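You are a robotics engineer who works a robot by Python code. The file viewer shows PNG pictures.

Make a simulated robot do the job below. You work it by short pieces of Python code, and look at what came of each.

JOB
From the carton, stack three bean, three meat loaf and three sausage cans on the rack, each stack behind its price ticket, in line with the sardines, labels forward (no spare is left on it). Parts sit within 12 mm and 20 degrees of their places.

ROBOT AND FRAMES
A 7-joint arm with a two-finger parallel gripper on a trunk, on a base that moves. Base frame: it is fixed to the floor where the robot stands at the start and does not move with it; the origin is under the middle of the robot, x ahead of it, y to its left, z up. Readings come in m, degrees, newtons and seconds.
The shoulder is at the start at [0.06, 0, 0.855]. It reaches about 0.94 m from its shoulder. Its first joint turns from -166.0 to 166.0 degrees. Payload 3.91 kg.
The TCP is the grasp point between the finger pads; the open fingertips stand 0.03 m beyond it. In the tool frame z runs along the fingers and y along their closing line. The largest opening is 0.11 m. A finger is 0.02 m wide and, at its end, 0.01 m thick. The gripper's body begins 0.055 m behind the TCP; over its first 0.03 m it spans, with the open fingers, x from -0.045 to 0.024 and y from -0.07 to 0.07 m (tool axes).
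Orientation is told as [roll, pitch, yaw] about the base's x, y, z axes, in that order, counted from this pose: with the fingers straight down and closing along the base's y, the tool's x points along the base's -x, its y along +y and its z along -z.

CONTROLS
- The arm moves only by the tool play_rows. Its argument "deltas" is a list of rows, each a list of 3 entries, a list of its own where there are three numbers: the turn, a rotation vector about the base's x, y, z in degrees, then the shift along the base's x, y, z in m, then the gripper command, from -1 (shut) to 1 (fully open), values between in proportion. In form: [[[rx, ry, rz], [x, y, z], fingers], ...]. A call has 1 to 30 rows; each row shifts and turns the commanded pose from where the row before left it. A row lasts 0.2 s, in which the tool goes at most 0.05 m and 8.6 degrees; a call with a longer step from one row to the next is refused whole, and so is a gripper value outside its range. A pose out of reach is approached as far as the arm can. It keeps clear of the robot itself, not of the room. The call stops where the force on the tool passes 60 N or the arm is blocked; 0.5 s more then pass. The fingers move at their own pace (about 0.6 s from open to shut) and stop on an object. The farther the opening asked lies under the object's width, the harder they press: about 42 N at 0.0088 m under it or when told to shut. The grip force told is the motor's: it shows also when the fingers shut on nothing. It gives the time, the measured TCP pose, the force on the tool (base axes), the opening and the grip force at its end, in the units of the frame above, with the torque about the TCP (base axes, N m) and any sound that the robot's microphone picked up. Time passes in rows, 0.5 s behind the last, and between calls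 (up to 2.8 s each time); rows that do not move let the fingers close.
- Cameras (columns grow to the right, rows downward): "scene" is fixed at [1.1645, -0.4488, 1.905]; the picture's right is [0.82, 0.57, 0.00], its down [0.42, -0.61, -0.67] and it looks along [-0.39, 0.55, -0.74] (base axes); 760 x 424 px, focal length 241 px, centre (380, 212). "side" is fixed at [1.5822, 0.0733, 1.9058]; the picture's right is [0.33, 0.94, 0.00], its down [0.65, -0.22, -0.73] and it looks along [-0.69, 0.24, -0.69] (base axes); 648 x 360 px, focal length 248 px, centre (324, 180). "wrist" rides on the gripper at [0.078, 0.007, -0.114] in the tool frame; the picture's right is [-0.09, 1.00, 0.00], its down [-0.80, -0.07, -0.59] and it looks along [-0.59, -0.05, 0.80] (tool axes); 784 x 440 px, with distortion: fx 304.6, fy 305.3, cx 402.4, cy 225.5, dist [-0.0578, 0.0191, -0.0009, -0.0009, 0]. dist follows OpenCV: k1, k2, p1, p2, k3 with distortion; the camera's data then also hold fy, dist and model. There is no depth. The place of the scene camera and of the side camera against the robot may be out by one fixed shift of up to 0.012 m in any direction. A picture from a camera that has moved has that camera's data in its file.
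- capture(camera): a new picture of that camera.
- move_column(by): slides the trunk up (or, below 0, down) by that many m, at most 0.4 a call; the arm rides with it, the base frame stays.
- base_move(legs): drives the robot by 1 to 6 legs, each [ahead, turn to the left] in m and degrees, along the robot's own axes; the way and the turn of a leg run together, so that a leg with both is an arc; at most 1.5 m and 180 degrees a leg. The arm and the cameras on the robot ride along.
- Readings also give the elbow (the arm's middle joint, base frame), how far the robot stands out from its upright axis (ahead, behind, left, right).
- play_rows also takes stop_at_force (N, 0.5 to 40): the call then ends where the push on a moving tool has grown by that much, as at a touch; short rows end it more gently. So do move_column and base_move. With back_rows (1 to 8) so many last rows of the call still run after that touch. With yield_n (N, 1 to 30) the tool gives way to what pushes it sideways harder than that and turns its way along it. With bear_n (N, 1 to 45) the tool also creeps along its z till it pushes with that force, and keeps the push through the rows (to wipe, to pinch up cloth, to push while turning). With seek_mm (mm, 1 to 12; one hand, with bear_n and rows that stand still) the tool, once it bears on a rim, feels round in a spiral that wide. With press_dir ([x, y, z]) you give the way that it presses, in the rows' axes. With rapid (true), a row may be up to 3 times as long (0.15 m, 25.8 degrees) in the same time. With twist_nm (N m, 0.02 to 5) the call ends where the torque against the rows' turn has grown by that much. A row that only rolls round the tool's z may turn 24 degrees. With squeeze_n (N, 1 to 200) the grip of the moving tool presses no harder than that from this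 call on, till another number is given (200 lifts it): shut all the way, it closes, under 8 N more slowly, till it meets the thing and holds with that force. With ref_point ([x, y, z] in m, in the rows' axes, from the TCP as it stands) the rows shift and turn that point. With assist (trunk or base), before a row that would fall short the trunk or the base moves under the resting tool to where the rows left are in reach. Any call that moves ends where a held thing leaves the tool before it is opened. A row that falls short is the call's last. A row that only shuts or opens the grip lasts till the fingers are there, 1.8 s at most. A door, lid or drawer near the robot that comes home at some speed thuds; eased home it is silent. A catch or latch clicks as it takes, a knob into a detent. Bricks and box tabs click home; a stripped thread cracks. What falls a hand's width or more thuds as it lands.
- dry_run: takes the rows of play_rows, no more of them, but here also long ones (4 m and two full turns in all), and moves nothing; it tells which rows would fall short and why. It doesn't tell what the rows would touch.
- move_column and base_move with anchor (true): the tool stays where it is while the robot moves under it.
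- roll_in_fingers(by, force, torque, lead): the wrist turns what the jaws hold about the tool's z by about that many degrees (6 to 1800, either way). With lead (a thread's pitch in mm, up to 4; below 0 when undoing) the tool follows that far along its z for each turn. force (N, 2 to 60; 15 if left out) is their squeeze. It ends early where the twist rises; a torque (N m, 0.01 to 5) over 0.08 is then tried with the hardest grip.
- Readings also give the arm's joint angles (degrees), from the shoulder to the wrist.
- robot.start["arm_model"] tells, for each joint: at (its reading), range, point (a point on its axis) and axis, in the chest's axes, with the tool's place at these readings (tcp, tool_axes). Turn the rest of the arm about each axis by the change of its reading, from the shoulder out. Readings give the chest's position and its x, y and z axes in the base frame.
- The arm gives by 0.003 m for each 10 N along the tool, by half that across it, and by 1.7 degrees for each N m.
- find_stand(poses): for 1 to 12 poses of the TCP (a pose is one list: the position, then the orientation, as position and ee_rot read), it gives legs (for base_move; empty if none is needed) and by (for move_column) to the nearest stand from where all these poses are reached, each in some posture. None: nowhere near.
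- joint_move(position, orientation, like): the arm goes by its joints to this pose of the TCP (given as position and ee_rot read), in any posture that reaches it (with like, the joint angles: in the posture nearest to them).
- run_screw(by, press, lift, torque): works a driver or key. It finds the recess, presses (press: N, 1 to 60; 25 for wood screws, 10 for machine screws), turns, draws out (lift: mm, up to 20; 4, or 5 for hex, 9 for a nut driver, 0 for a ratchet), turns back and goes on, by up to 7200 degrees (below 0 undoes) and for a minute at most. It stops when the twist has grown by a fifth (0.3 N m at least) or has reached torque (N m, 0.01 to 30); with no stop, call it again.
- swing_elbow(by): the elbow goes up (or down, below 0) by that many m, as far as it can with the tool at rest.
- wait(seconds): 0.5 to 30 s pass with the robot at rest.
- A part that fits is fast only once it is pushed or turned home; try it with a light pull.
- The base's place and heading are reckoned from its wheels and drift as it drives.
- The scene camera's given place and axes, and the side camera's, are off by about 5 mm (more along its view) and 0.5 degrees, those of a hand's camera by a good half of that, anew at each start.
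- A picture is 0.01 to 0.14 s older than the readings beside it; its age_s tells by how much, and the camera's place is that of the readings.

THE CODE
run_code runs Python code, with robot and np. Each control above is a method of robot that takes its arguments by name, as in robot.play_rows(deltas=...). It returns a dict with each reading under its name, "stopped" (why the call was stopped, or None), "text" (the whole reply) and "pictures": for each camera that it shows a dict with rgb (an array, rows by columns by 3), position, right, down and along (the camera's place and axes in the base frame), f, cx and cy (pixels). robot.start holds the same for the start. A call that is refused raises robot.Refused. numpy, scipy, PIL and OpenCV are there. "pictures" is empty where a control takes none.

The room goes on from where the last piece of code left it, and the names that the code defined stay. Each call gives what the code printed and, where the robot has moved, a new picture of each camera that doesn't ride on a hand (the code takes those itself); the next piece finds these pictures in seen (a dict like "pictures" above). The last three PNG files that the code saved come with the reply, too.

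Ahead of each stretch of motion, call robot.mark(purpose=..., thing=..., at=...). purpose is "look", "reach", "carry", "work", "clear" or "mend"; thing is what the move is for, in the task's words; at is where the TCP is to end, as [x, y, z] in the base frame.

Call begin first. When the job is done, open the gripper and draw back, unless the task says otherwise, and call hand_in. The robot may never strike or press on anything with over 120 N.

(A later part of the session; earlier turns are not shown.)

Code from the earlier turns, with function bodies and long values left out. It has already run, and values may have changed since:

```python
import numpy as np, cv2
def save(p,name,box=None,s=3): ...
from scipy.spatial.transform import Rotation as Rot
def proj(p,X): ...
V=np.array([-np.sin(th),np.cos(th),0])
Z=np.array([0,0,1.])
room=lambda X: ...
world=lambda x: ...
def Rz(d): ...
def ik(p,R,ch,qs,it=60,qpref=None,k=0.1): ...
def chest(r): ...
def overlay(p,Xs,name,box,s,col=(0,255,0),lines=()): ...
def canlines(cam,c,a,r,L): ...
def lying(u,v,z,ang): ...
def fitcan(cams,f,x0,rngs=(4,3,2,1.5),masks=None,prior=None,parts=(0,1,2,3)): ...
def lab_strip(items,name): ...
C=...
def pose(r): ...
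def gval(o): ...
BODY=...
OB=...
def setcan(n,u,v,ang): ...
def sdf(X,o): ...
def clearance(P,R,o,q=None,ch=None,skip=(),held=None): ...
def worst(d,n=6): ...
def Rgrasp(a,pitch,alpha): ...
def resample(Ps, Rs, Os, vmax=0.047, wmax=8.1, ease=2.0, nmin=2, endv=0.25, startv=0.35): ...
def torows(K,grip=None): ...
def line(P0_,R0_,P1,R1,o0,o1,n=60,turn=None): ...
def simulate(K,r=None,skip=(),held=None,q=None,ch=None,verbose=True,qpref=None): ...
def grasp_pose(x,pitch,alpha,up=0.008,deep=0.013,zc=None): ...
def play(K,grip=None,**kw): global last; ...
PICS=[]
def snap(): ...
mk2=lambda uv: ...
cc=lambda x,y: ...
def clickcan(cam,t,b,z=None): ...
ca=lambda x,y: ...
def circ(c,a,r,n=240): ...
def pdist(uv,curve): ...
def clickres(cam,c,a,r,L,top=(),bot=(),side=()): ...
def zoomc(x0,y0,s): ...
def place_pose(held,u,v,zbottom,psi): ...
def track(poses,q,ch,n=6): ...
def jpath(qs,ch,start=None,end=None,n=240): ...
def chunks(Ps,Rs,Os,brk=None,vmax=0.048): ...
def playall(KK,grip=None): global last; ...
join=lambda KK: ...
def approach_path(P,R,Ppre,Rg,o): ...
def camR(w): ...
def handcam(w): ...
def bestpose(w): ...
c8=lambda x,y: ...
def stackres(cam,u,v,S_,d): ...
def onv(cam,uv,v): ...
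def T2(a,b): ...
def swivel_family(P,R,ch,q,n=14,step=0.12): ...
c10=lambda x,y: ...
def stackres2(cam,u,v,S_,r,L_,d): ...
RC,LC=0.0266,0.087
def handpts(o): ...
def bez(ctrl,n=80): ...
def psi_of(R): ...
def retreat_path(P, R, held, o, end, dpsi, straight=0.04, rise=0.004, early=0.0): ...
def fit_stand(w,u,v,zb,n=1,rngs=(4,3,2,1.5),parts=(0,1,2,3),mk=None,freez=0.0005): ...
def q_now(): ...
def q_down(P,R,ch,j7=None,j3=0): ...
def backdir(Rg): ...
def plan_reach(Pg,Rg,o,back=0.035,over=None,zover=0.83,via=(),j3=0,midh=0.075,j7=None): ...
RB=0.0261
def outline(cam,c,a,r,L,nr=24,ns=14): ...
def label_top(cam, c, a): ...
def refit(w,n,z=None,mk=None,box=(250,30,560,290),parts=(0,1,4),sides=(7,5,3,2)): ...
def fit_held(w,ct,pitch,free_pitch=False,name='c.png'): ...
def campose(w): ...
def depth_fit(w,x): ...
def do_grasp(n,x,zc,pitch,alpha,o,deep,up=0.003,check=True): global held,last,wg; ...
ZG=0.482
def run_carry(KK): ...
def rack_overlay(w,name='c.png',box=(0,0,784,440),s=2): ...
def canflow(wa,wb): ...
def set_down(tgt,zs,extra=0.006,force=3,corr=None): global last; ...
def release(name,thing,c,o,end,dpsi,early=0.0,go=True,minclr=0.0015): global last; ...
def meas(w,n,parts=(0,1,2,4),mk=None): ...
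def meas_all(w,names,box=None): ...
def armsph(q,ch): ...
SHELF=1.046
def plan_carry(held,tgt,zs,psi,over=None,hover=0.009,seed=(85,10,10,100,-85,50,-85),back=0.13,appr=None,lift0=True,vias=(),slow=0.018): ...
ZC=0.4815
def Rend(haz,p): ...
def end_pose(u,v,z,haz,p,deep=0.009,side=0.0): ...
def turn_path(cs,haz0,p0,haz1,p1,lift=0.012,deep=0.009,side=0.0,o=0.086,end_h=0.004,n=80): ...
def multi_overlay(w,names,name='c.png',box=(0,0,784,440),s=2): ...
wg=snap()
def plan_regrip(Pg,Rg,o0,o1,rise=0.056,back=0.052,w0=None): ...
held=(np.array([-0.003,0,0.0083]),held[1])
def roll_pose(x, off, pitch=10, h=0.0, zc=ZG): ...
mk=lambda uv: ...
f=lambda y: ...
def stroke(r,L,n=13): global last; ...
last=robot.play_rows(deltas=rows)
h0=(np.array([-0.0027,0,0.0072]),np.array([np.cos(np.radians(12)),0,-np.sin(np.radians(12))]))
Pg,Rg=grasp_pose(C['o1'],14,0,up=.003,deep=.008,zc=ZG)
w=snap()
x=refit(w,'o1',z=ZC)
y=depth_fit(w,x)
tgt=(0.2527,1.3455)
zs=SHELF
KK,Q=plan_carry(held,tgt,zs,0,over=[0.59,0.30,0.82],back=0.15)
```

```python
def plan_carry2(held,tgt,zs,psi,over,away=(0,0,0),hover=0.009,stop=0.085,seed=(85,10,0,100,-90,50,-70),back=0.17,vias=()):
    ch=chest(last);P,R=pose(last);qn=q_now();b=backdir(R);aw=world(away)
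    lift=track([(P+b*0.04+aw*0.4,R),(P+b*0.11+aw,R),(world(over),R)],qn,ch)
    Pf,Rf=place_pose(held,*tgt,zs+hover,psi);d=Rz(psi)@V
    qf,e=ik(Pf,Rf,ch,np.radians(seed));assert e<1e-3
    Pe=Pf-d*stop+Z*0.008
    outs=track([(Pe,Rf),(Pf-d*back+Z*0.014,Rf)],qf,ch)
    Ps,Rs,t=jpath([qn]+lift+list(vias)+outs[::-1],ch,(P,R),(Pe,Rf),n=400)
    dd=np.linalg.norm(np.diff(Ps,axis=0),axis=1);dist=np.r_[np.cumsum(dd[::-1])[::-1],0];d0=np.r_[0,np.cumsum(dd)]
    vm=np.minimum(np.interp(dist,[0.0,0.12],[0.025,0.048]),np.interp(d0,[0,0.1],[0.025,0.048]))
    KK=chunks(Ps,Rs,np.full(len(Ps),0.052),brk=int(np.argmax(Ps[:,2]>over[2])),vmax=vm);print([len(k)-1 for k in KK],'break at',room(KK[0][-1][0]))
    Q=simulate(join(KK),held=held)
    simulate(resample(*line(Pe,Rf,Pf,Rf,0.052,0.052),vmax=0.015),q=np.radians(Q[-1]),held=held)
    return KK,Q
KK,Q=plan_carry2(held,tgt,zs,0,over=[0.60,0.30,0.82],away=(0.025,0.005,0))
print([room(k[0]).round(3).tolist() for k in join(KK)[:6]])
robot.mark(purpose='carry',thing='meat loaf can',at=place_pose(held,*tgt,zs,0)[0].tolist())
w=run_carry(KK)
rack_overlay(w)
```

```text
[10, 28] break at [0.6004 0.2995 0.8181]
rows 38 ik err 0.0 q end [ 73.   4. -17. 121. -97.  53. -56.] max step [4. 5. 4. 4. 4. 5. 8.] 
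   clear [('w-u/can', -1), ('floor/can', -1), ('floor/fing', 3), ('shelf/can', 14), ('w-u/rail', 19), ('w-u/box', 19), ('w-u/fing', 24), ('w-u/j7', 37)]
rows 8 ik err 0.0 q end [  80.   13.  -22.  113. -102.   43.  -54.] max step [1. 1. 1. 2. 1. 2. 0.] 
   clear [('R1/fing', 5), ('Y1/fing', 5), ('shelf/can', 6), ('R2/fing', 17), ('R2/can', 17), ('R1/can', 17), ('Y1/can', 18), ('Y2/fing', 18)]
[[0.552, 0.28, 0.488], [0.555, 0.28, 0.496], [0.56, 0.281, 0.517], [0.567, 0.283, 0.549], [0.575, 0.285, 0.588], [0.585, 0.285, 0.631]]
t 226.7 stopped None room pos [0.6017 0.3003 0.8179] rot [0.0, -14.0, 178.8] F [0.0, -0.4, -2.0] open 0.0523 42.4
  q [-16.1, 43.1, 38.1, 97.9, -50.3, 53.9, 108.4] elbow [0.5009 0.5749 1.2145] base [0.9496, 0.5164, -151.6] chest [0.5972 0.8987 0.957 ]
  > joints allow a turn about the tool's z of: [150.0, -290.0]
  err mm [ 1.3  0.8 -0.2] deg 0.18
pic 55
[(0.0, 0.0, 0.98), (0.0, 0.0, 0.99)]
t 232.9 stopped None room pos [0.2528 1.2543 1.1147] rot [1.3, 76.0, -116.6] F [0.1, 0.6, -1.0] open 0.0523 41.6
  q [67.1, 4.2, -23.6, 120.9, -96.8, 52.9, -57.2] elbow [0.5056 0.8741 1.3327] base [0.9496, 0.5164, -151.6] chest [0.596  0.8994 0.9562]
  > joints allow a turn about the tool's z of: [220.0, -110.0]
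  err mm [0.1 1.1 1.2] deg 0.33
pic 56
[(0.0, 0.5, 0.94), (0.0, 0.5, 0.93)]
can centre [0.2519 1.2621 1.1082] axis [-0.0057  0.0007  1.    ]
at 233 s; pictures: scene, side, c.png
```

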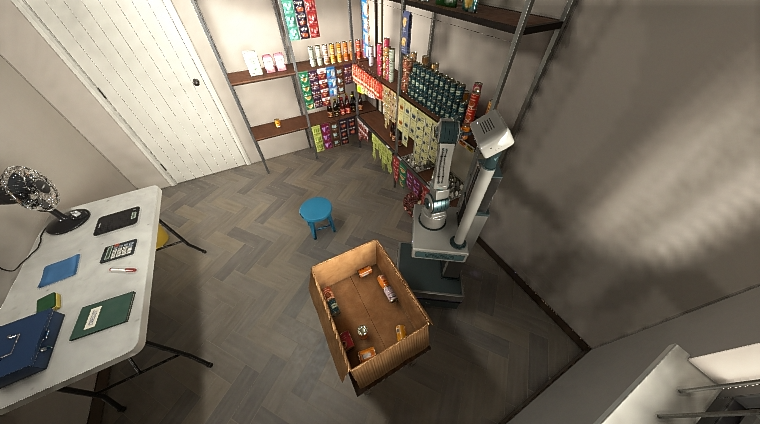

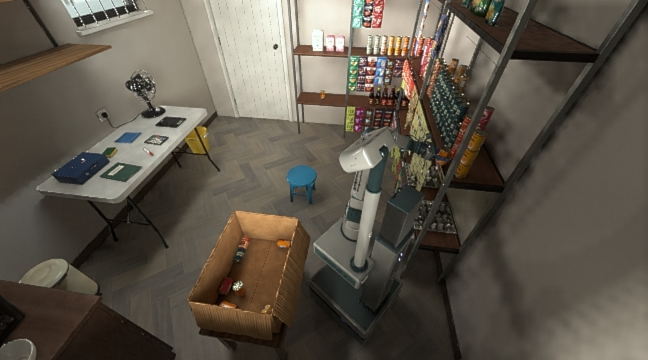

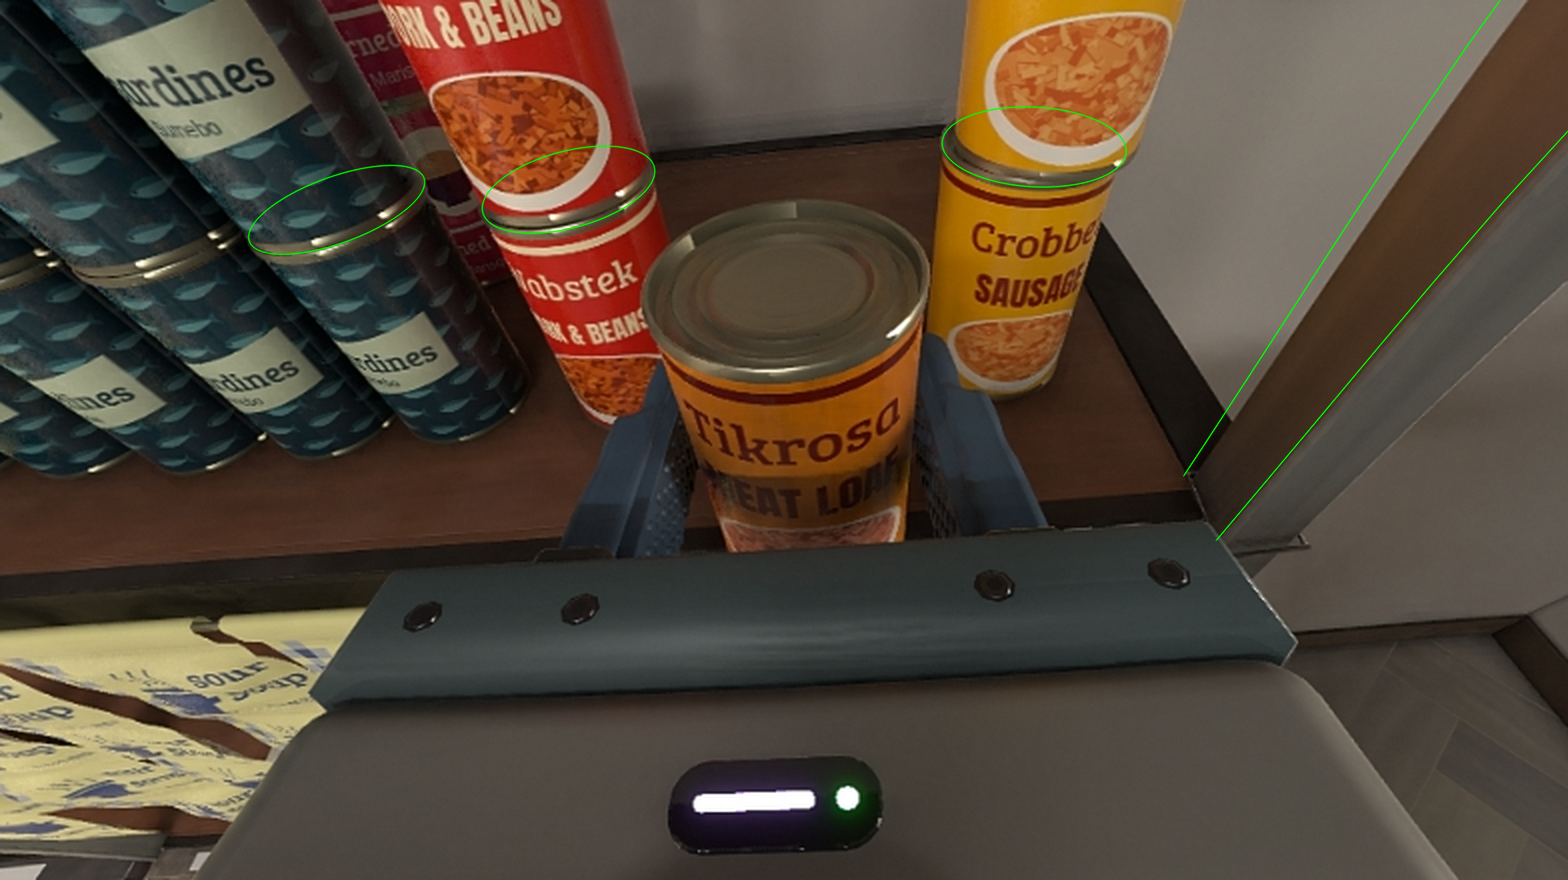

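```python
def occl(w,held):
    m=np.zeros((440,784),np.uint8)
    P,R=campose(w);pts=np.vstack([circ(P+R@(held[0]+held[1]*s*LC/2),R@held[1],RC+0.001) for s in (-1,1)])
    cv2.fillConvexPoly(m,cv2.convexHull(proj(w,pts).round().astype(np.int32)),1)
    F=handpts(w['o'])['fing']
    for sgn in (-1,1):
        uv=proj(w,F[F[:,1]*sgn>0]@R.T+P);cv2.fillConvexPoly(m,cv2.convexHull(uv.round().astype(np.int32)),1)
    m[255:]=1;m=cv2.dilate(m,np.ones((5,5),np.uint8))
    def mk(uv):
        i=np.clip(uv.round().astype(int),0,[783,439]);return (m[i[:,1],i[:,0]]==0)&(uv[:,1]>3)&(uv[:,0]>3)&(uv[:,0]<780)
    return mk
mk_=occl(w,held)
cs={n:meas(w,n,mk=mk_) for n in ('R1','Y1','R2','Y2')}
overlay(w,[],'a.png',(180,0,620,260),3.4,lines=[l for c_ in cs.values() for l in canlines(w,c_,Z,RB,LC)])
P,R=campose(w);print('held can (camera pose)',room(P+R@(held[0]*[1,0,1])),'tool z',room(R[:,2]),'tool y',room(R[:,1]))
P,R=pose(last);print('held can (arm pose)',room(P+R@(held[0]*[1,0,1])),'tool z',room(R[:,2]),'tool y',room(R[:,1]))
```

```text
R1 [0.1809 1.3456] 0.28
Y1 [0.3234 1.3488] 0.24
R2 [0.1812 1.347 ] 0.11
Y2 [0.3263 1.347 ] 0.06
held can (camera pose) [0.251  1.2627 1.1087] tool z [ 0.002   0.9695 -0.245 ] tool y [ 1.     -0.0006  0.0059]
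held can (arm pose) [0.2528 1.2616 1.1077] tool z [ 0.0024  0.9703 -0.2419] tool y [ 1.     -0.0011  0.0055]
at 233 s; pictures: a.png
```

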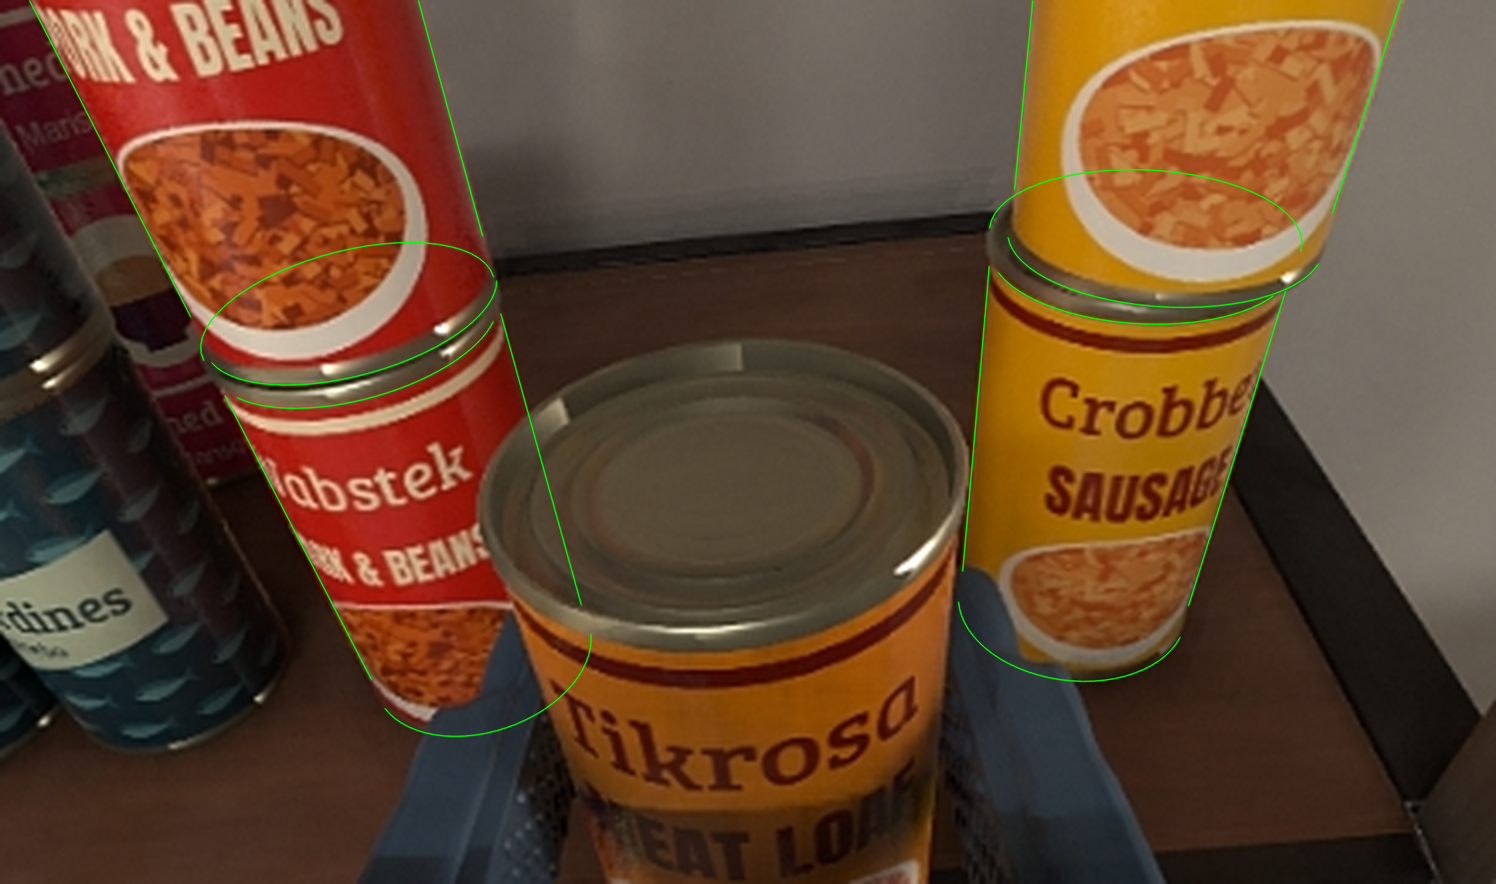

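```python
def enter(shift,rot=True,vmax=0.016):
    P,R=pose(last);Pb,Rb=bestpose(PICS[-1]);dr=np.cross(Rb@held[1],Z)*(0.8 if rot else 0)
    t=np.linspace(0,1,60);s=np.clip(t/0.45,0,1);s=s*s*(3-2*s)
    Ps=[P+world([shift[0]*a,shift[1]*b,shift[2]*b]) for a,b in zip(s,t)];Rs=[Rot.from_rotvec(dr*a).as_matrix()@R for a in s]
    K=resample(Ps,Rs,np.full(60,0.052),vmax=vmax,startv=0.5);simulate(K,held=held)
    play(K,-1);assert not last['stopped']
    w=snap();print(canflow(wg,w))
    for f in (campose,bestpose):
        P,R=f(w);print(f.__name__,'can',room(P+R@(held[0]*[1,0,1])),'axis',room(R@held[1]),'z',room(R[:,2]))
    return w
w=enter([0.0016,0.0828,-0.011])
mk_=occl(w,held)
cs={n:meas(w,n,mk=mk_) for n in ('R1','Y1','R2','Y2')}
overlay(w,[],'a.png',(0,0,784,440),2,lines=[l for c_ in cs.values() for l in canlines(w,c_,Z,RB,LC)])
```

```text
rows 8 ik err 0.0 q end [  74.   13.  -28.  113. -102.   41.  -53.] max step [1. 2. 1. 1. 1. 2. 1.] 
   clear [('Y1/fing', 4), ('shelf/can', 4), ('R1/fing', 7), ('Y1/can', 16), ('Y2/can', 19), ('R2/can', 19), ('R1/can', 19), ('Y2/fing', 19)]
t 234.9 stopped None room pos [0.2536 1.3366 1.1015] rot [-0.4, 75.9, -118.2] F [0.1, -0.3, -1.8] open 0.0523 42.5
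  q [79.1, 12.4, -22.8, 113.2, -102.8, 42.4, -53.4] elbow [0.4603 0.9065 1.317 ] base [0.9496, 0.5164, -151.6] chest [0.5961 0.8994 0.9554]
  > joints allow a turn about the tool's z of: [220.0, -120.0]
  err mm [-0.8 -0.4 -2.2] deg 0.21
pic 57
[(0.0, 0.5, 0.92), (0.0, 0.25, 0.95)]
campose can [0.2528 1.346  1.0955] axis [ 0.001  -0.0003  1.    ] z [-0.0016  0.9702 -0.2425]
bestpose can [0.2532 1.3449 1.095 ] axis [0.0014 0.0002 1.    ] z [-0.0009  0.97   -0.243 ]
R1 [0.1818 1.3444] 0.17
Y1 [0.3231 1.3479] 0.3
R2 [0.1822 1.3455] 0.04
Y2 [0.3265 1.3459] 0.06
at 235 s; pictures: scene, side, a.png
```

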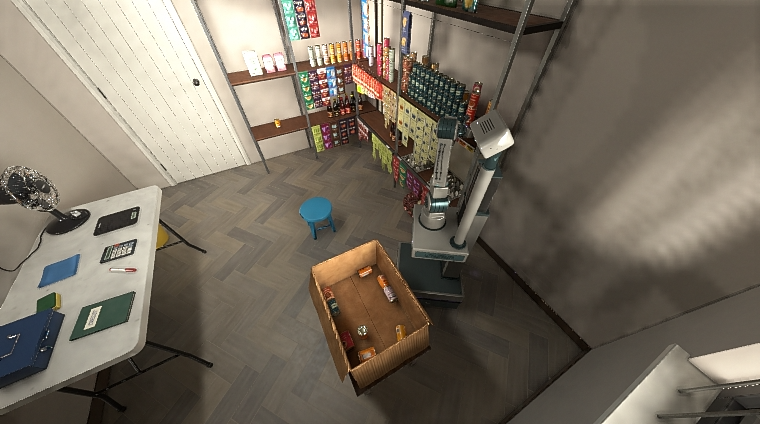

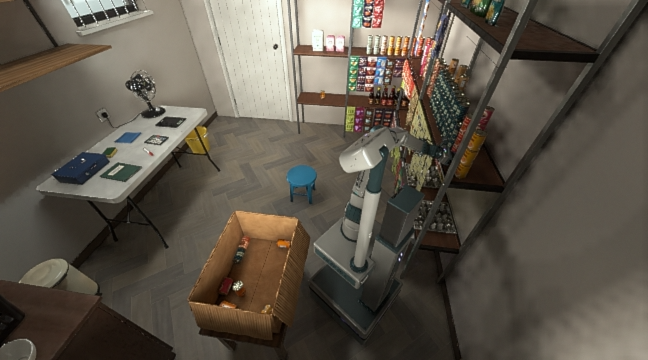

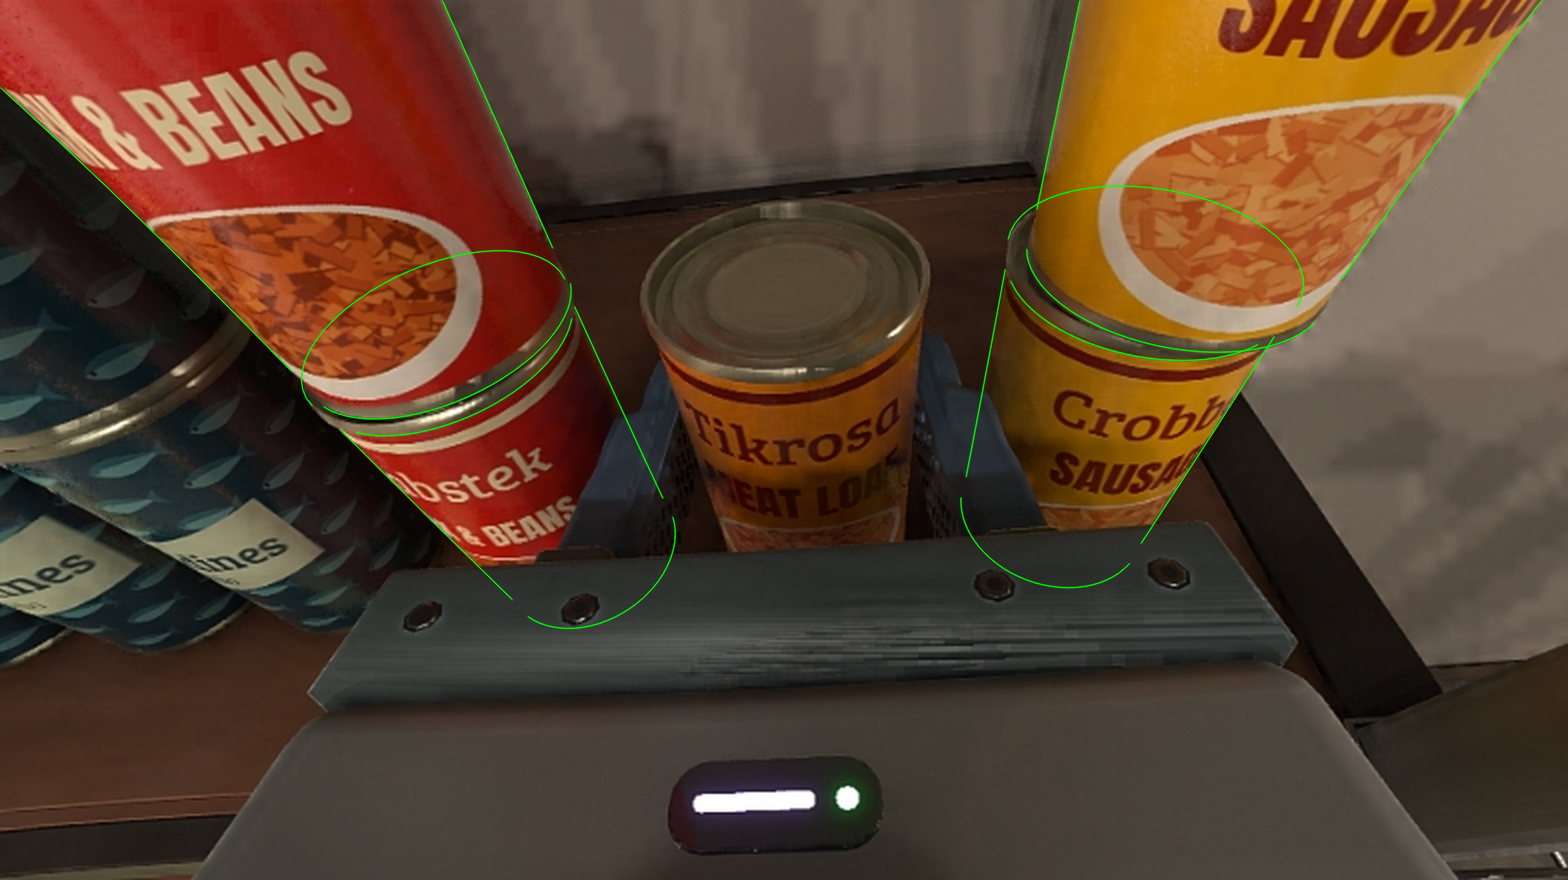

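```python
c=set_down(tgt,zs,corr=(0,0))
w=PICS[-1];mk_=occl(w,held)
cs={n:meas(w,n,mk=mk_) for n in ('R1','Y1','R2','Y2')}
P,R=campose(w);print('can',room(P+R@(held[0]*[1,0,1])))
release('O1','meat loaf can',c,0.057,[0.225,1.10,1.125],0,go=False,minclr=-1)
```

```text
correct [0 0 0] height 0.005474636659983156
t 236.3 stopped stopped in row 4: the force on the tool changed by as much as was asked; the commanded pose now lies on the row's line, as far along as the tool got room pos [0.2544 1.3355 1.0954] rot [-0.3, 76.2, -118.0] F [0.0, -1.0, -0.2] open 0.0523 41.7
  q [79.0, 12.9, -23.0, 113.8, -103.8, 42.5, -51.9] elbow [0.4571 0.9137 1.3153] base [0.9496, 0.5164, -151.6] chest [0.5961 0.8993 0.9553]
  > joints allow a turn about the tool's z of: [220.0, -120.0]
  > stopped in row 4: the force on the tool changed by as much as was asked; the commanded pose now lies on the row's line, as far along as the tool got
pic 58
can centre [0.2537 1.3441 1.0897] bottom 1.0462 axis [ 0.001  -0.0038  1.    ] [(0.0, 0.5, 0.92), (0.0, 0.25, 0.94)] [-0.03, -0.02, 0.03]
R1 [0.1823 1.3434] 0.24
Y1 [0.3228 1.347 ] 0.31
R2 [0.1821 1.3452] 0.08
Y2 [0.3264 1.3455] 0.11
can [0.2529 1.3454 1.0911]
rows 10 ik err 0.0 q end [ 58.  -2.  -6. 124. -82.  77. -59.] max step [4. 3. 4. 2. 4. 6. 2.] 
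   clear [('O1/fing', 2), ('Y1/fing', 2), ('R1/fing', 4), ('shelf/box', 17), ('R2/fing', 25), ('Y2/fing', 25), ('O1/rail', 28), ('shelf/fing', 30)]
at 236 s; pictures: scene, side
```

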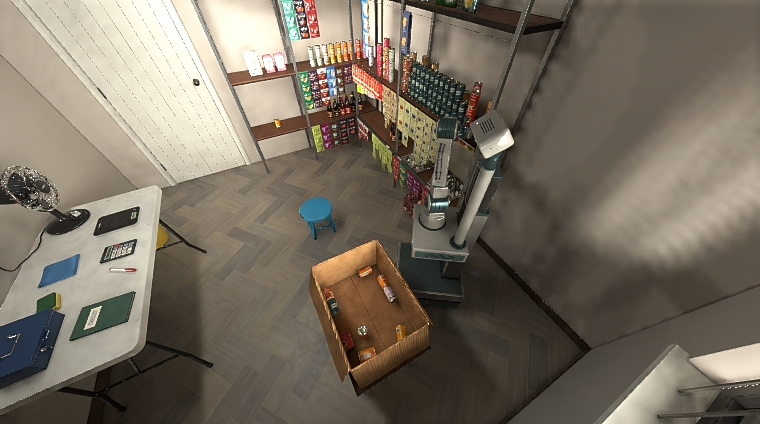

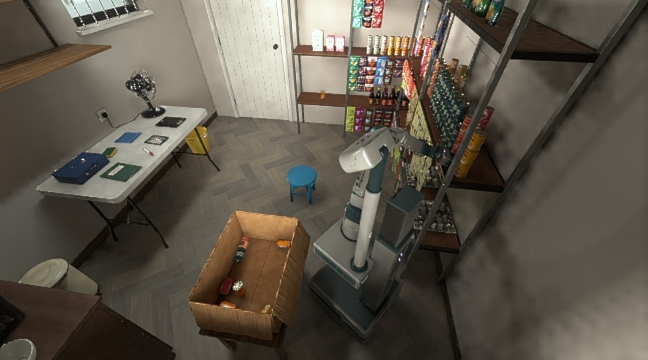

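```python
w=release('O1','meat loaf can',c,0.057,[0.225,1.10,1.125],0,minclr=0.001)
mk_=lambda uv:(uv[:,1]<160)&(uv[:,1]>2)
meas_all(w,['O1','Y1','Y2','R1','R2'])
```

```text
rows 10 ik err 0.0 q end [ 58.  -2.  -6. 124. -82.  77. -59.] max step [4. 3. 4. 2. 4. 6. 2.] 
   clear [('O1/fing', 2), ('Y1/fing', 2), ('R1/fing', 4), ('shelf/box', 17), ('R2/fing', 25), ('Y2/fing', 25), ('O1/rail', 28), ('shelf/fing', 30)]
t 236.8 stopped None room pos [0.2543 1.3357 1.0953] rot [-0.2, 76.2, -117.9] F [-0.2, 0.4, -0.7] open 0.0571 0.0
  q [79.0, 12.9, -23.0, 113.8, -103.8, 42.5, -51.9] elbow [0.4571 0.9137 1.3153] base [0.9496, 0.5164, -151.6] chest [0.596  0.8994 0.9554]
  > mean force: [-0.05, -0.49, 0.1]
  > joints allow a turn about the tool's z of: [220.0, -120.0]
t 239.3 stopped None room pos [0.2272 1.0922 1.1326] rot [-0.2, 76.2, -117.9] F [0.0, 0.3, -0.8] open 0.0571 0.0
  q [56.2, -2.4, -7.1, 124.8, -82.2, 76.6, -59.3] elbow [0.5399 0.8535 1.3379] base [0.9496, 0.5164, -151.6] chest [0.5959 0.8993 0.9554]
  > joints allow a turn about the tool's z of: [230.0, -110.0]
  err mm [ 2.2 -0.4  0.6] deg 0.04
pic 59
O1 [0.2519 1.3403] 0.37
Y1 [0.323 1.344] 0.42
Y2 [0.327 1.346] 0.05
R1 [0.18   1.3415] 0.43
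R2 [0.1801 1.3506] 0.18
at 239 s; pictures: scene, side, c.png, b.png, a.png
```

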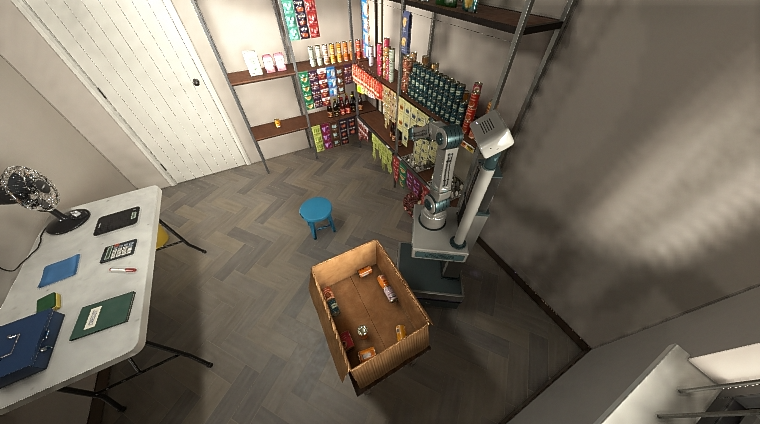

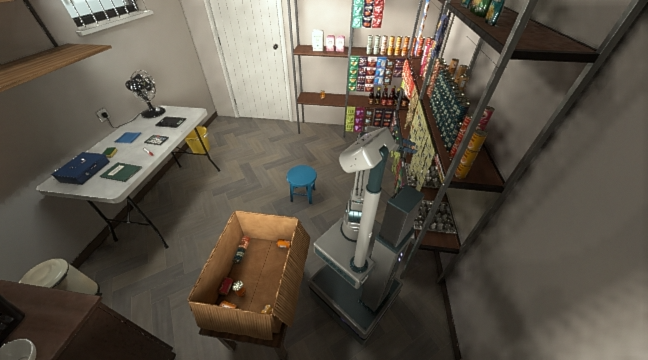

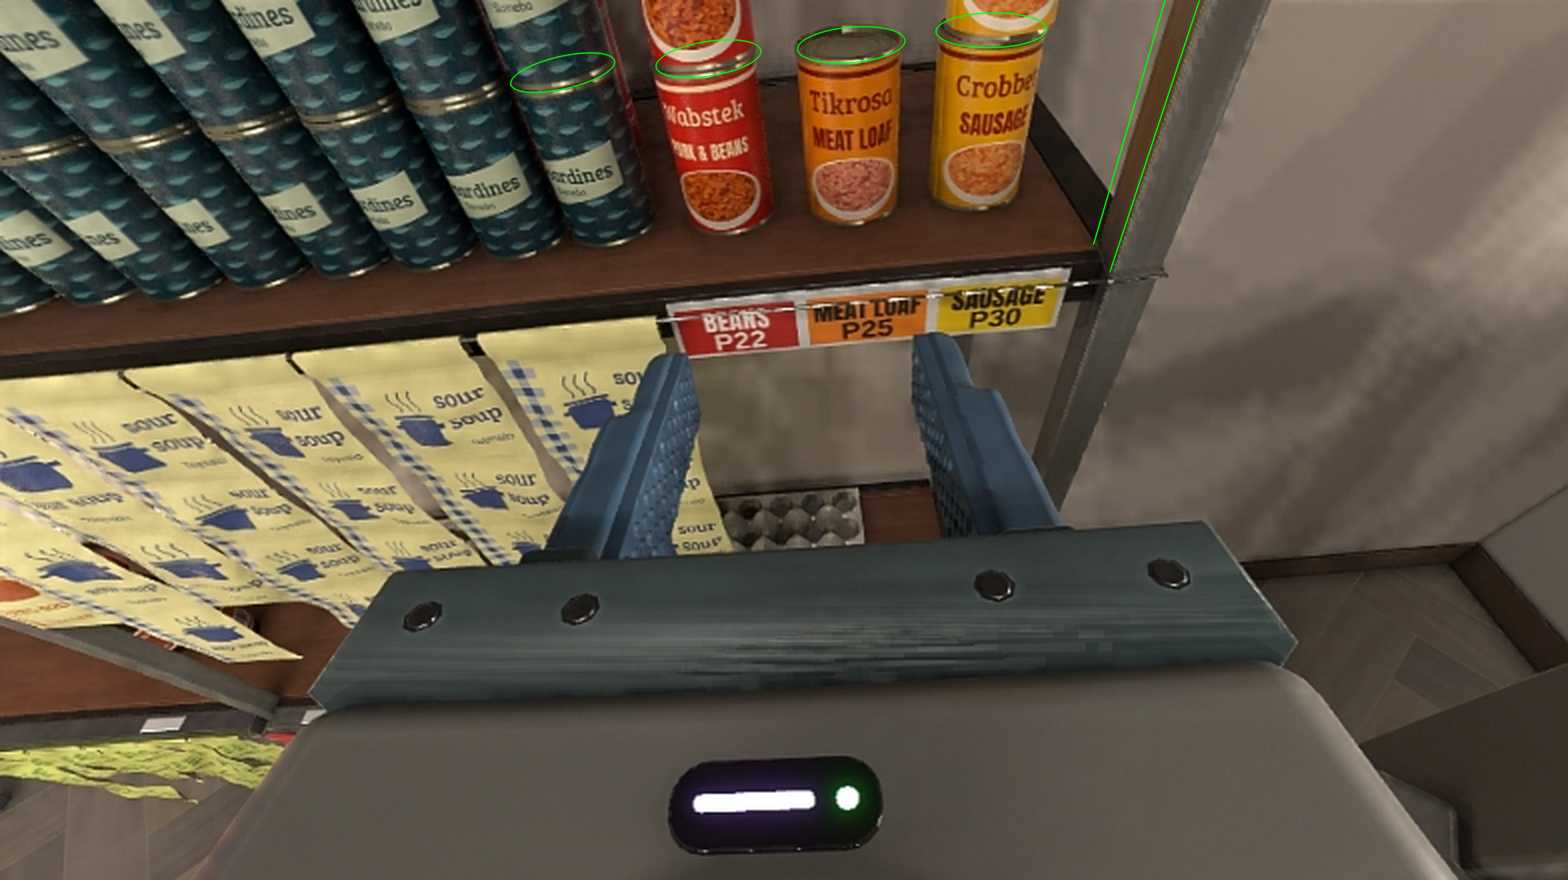

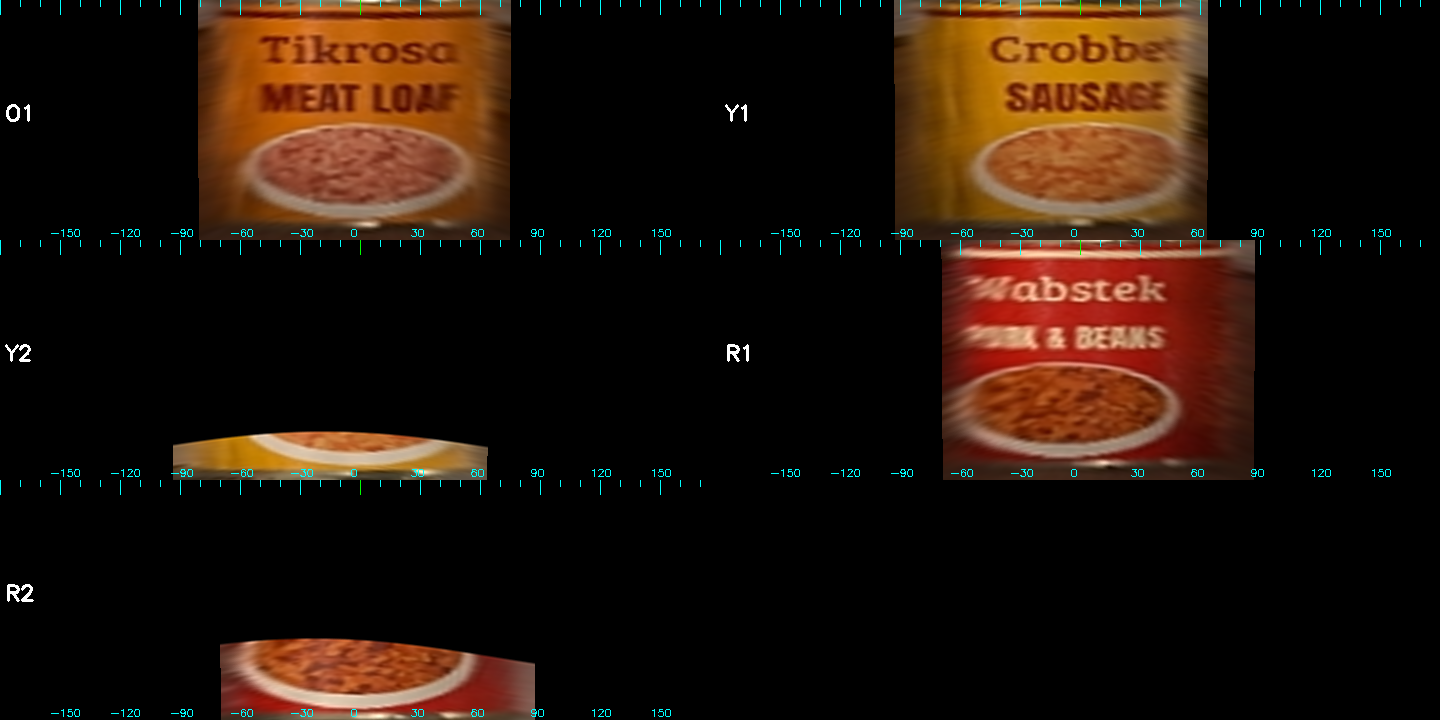

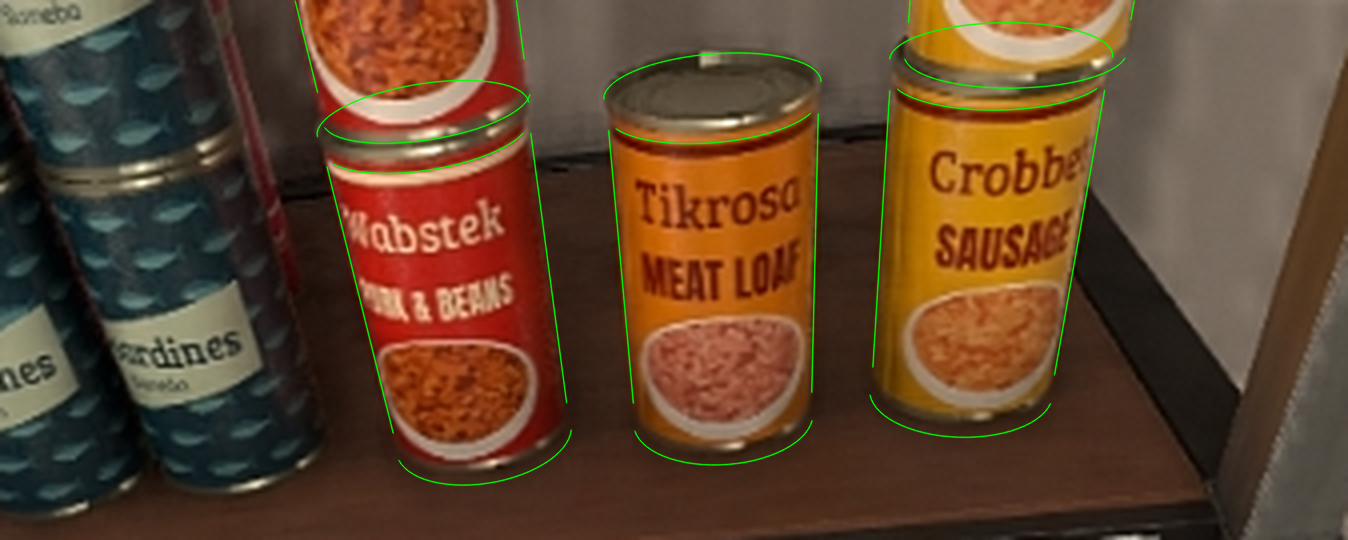

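```python
OB['O1']=('c',np.array([0.2530,1.3442,1.0895]),Z,RC,LC)
OB['R1']=('c',np.array([0.1817,1.3447,1.0895]),Z,RC,LC);OB['Y1']=('c',np.array([0.3231,1.3475,1.0895]),Z,RC,LC)
OB['Y2']=('c',np.array([0.3263,1.3460,1.1765]),Z,RC,LC);OB['R2']=('c',np.array([0.1821,1.3453,1.1765]),Z,RC,LC)
ins=lambda uv:(uv[:,0]>3)&(uv[:,0]<780)&(uv[:,1]>3)&(uv[:,1]<250)
f=lambda x:(*lying(x[0],x[1],ZC,x[2]),RB,LC)
it=[]
for i in (53,54,42,36):
    x,e=fitcan([PICS[i]],f,C['o2'],prior=np.array([.004,.004,3]),rngs=(7,5,3,2,1.5),parts=(0,1,2),masks=[ins]);print(i,x,e)
    it.append((str(i),PICS[i],*f(x)[:2]))
lab_strip(it,'b.png')
overlay(PICS[53],[],'a.png',(0,0,400,260),3.5,lines=canlines(PICS[53],*it[0][2:],RB,LC))
print({k:(v.min(0).round(3).tolist(),v.max(0).round(3).tolist()) for k,v in BODY.items()})
ch=chest(last)
for side in (0,0.006):
  for p in (12,16,20,24):
    P,R=end_pose(0.5225,0.4025,ZG,0,p,deep=0.009,side=side)
    q=q_down(P,R,ch);print(side,p,np.degrees(q).round(),worst(clearance(P,R,0.101,q,ch,skip=('o2',)),6))
for haz in (0,-30,-60,-90):
  for p in (45,50,55):
    P,R=end_pose(0.66,0.36,ZG,haz,p,deep=0.009,side=0)
    try:
        q=q_down(P,R,ch);print(haz,p,np.degrees(q).round(),worst(clearance(P,R,0.098,q,ch,skip=('o2',)),6))
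    except Exception as e: print(haz,p,e)
```

```text
53 [  0.517    0.4045 -89.1375] 0.32376479695501637
54 [  0.5168   0.4044 -89.4634] 0.33579762117243456
42 [  0.5212   0.4045 -90.0155] 0.29814180076479047
36 [  0.5224   0.4043 -89.0733] 0.2573561526817257
{'rail': ([-0.024, -0.062, -0.108], [0.024, 0.062, -0.055]), 'box': ([-0.045, -0.022, -0.105], [-0.024, 0.022, -0.058]), 'cam': ([0.03, -0.012, -0.142], [0.102, 0.026, -0.106]), 'j7': ([-0.043, -0.043, -0.175], [0.043, 0.043, -0.108])}
0 12 [-45.  73. -12. 102.  -2.   7.  99.] [('w-u/box', -5), ('floor/fing', 5), ('w-u/j7', 8), ('w-u/arm', 10), ('w-u/fing', 12), ('w-u/rail', 15)]
0 16 [-50.  75. -16. 101.  -2.   8. 104.] [('w-u/box', 1), ('floor/fing', 5), ('w-u/fing', 10), ('w-u/j7', 16), ('w-u/rail', 20), ('w-u/arm', 25)]
0 20 [-55.  76. -19. 101.  -3.   9. 108.] [('floor/fing', 5), ('w-u/box', 6), ('w-u/fing', 9), ('w-u/rail', 25), ('w-u/j7', 25), ('w+v/fing', 38)]
0 24 [-59.  78. -22. 100.  -4.  11. 113.] [('floor/fing', 5), ('w-u/fing', 8), ('w-u/box', 12), ('w-u/rail', 30), ('w-u/j7', 34), ('w+v/fing', 38)]
0.006 12 [-46.  73. -12. 102.  -2.   7. 100.] [('w-u/box', 1), ('floor/fing', 4), ('w-u/j7', 14), ('w-u/arm', 16), ('w-u/fing', 17), ('w-u/rail', 21)]
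0.006 16 [-51.  75. -16. 101.  -2.   8. 104.] [('floor/fing', 3), ('w-u/box', 6), ('w-u/fing', 16), ('w-u/j7', 22), ('w-u/rail', 26), ('w-u/arm', 30)]
0.006 20 [-55.  77. -19. 100.  -3.  10. 109.] [('floor/fing', 3), ('w-u/box', 12), ('w-u/fing', 15), ('w-u/rail', 30), ('w-u/j7', 31), ('w+v/fing', 38)]
0.006 24 [-60.  78. -22.  99.  -4.  12. 113.] [('floor/fing', 2), ('w-u/fing', 14), ('w-u/box', 17), ('w-u/rail', 35), ('o3/rail', 35), ('w+v/fing', 38)]
0 45 [-78.  90. -27.  72. -10.  48. 136.] [('floor/fing', 6), ('w+v/arm', 20), ('o3/fing', 29), ('lav/fing', 35), ('floor/cam', 36), ('lav/rail', 41)]
0 50 [-79.  93. -28.  68. -11.  54. 137.] [('floor/fing', 7), ('w+v/arm', 8), ('floor/cam', 23), ('o3/fing', 28), ('lav/fing', 34), ('lav/rail', 39)]
0 55 [-80.  96. -30.  63. -12.  59. 139.] [('w+v/arm', -5), ('floor/fing', 7), ('floor/cam', 10), ('o3/fing', 29), ('lav/fing', 34), ('lav/rail', 37)]
-30 45 [-64.  94. -16.  52.  -8.  73. 150.] [('floor/fing', 6), ('oU/cam', 23), ('o3/fing', 31), ('floor/cam', 36), ('lav/fing', 40), ('floor/rail', 55)]
-30 50 [-64.  98. -17.  44.  -9.  80. 150.] [('floor/fing', 7), ('oU/cam', 21), ('floor/cam', 23), ('o3/fing', 30), ('oU/arm', 39), ('lav/fing', 40)]
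-30 55 [-63. 104. -18.  34. -10.  90. 150.] [('floor/fing', 7), ('floor/cam', 10), ('w+v/arm', 12), ('oU/cam', 20), ('oU/arm', 21), ('o3/fing', 30)]
-60 45 [-51. 100.  -6.  34.  -4.  90. 168.] [('floor/fing', 6), ('floor/cam', 36), ('o3/fing', 45), ('w+v/arm', 47), ('lav/fing', 49), ('sard/cam', 50)]
-60 50 (np.float64(0.0034178532031085354), array([-50.3141, 113.2498,  -7.1045,   8.0676,  -4.1414, 107.2476, 166.8123]))
-60 55 (np.float64(0.021651949079585647), array([-50.2889, 116.7345,  -7.6289,   2.    ,  -4.5302, 114.4884, 166.5516]))
-90 45 [ -41.  102.    5.   31.    1.   92. -172.] [('floor/fing', 6), ('sard/cam', 30), ('floor/cam', 36), ('w+v/arm', 41), ('chk/cam', 43), ('w-v/arm', 46)]
-90 50 (np.float64(0.01165877243087571), array([ -42.2844,  116.285 ,    5.0732,    2.    ,    1.837 ,  111.5984, -171.8636]))
-90 55 (np.float64(0.024277647653652503), array([ -42.0391,  116.559 ,    5.0881,    2.    ,    2.2392,  115.    , -171.7271]))
at 239 s; pictures: b.png, a.png
```

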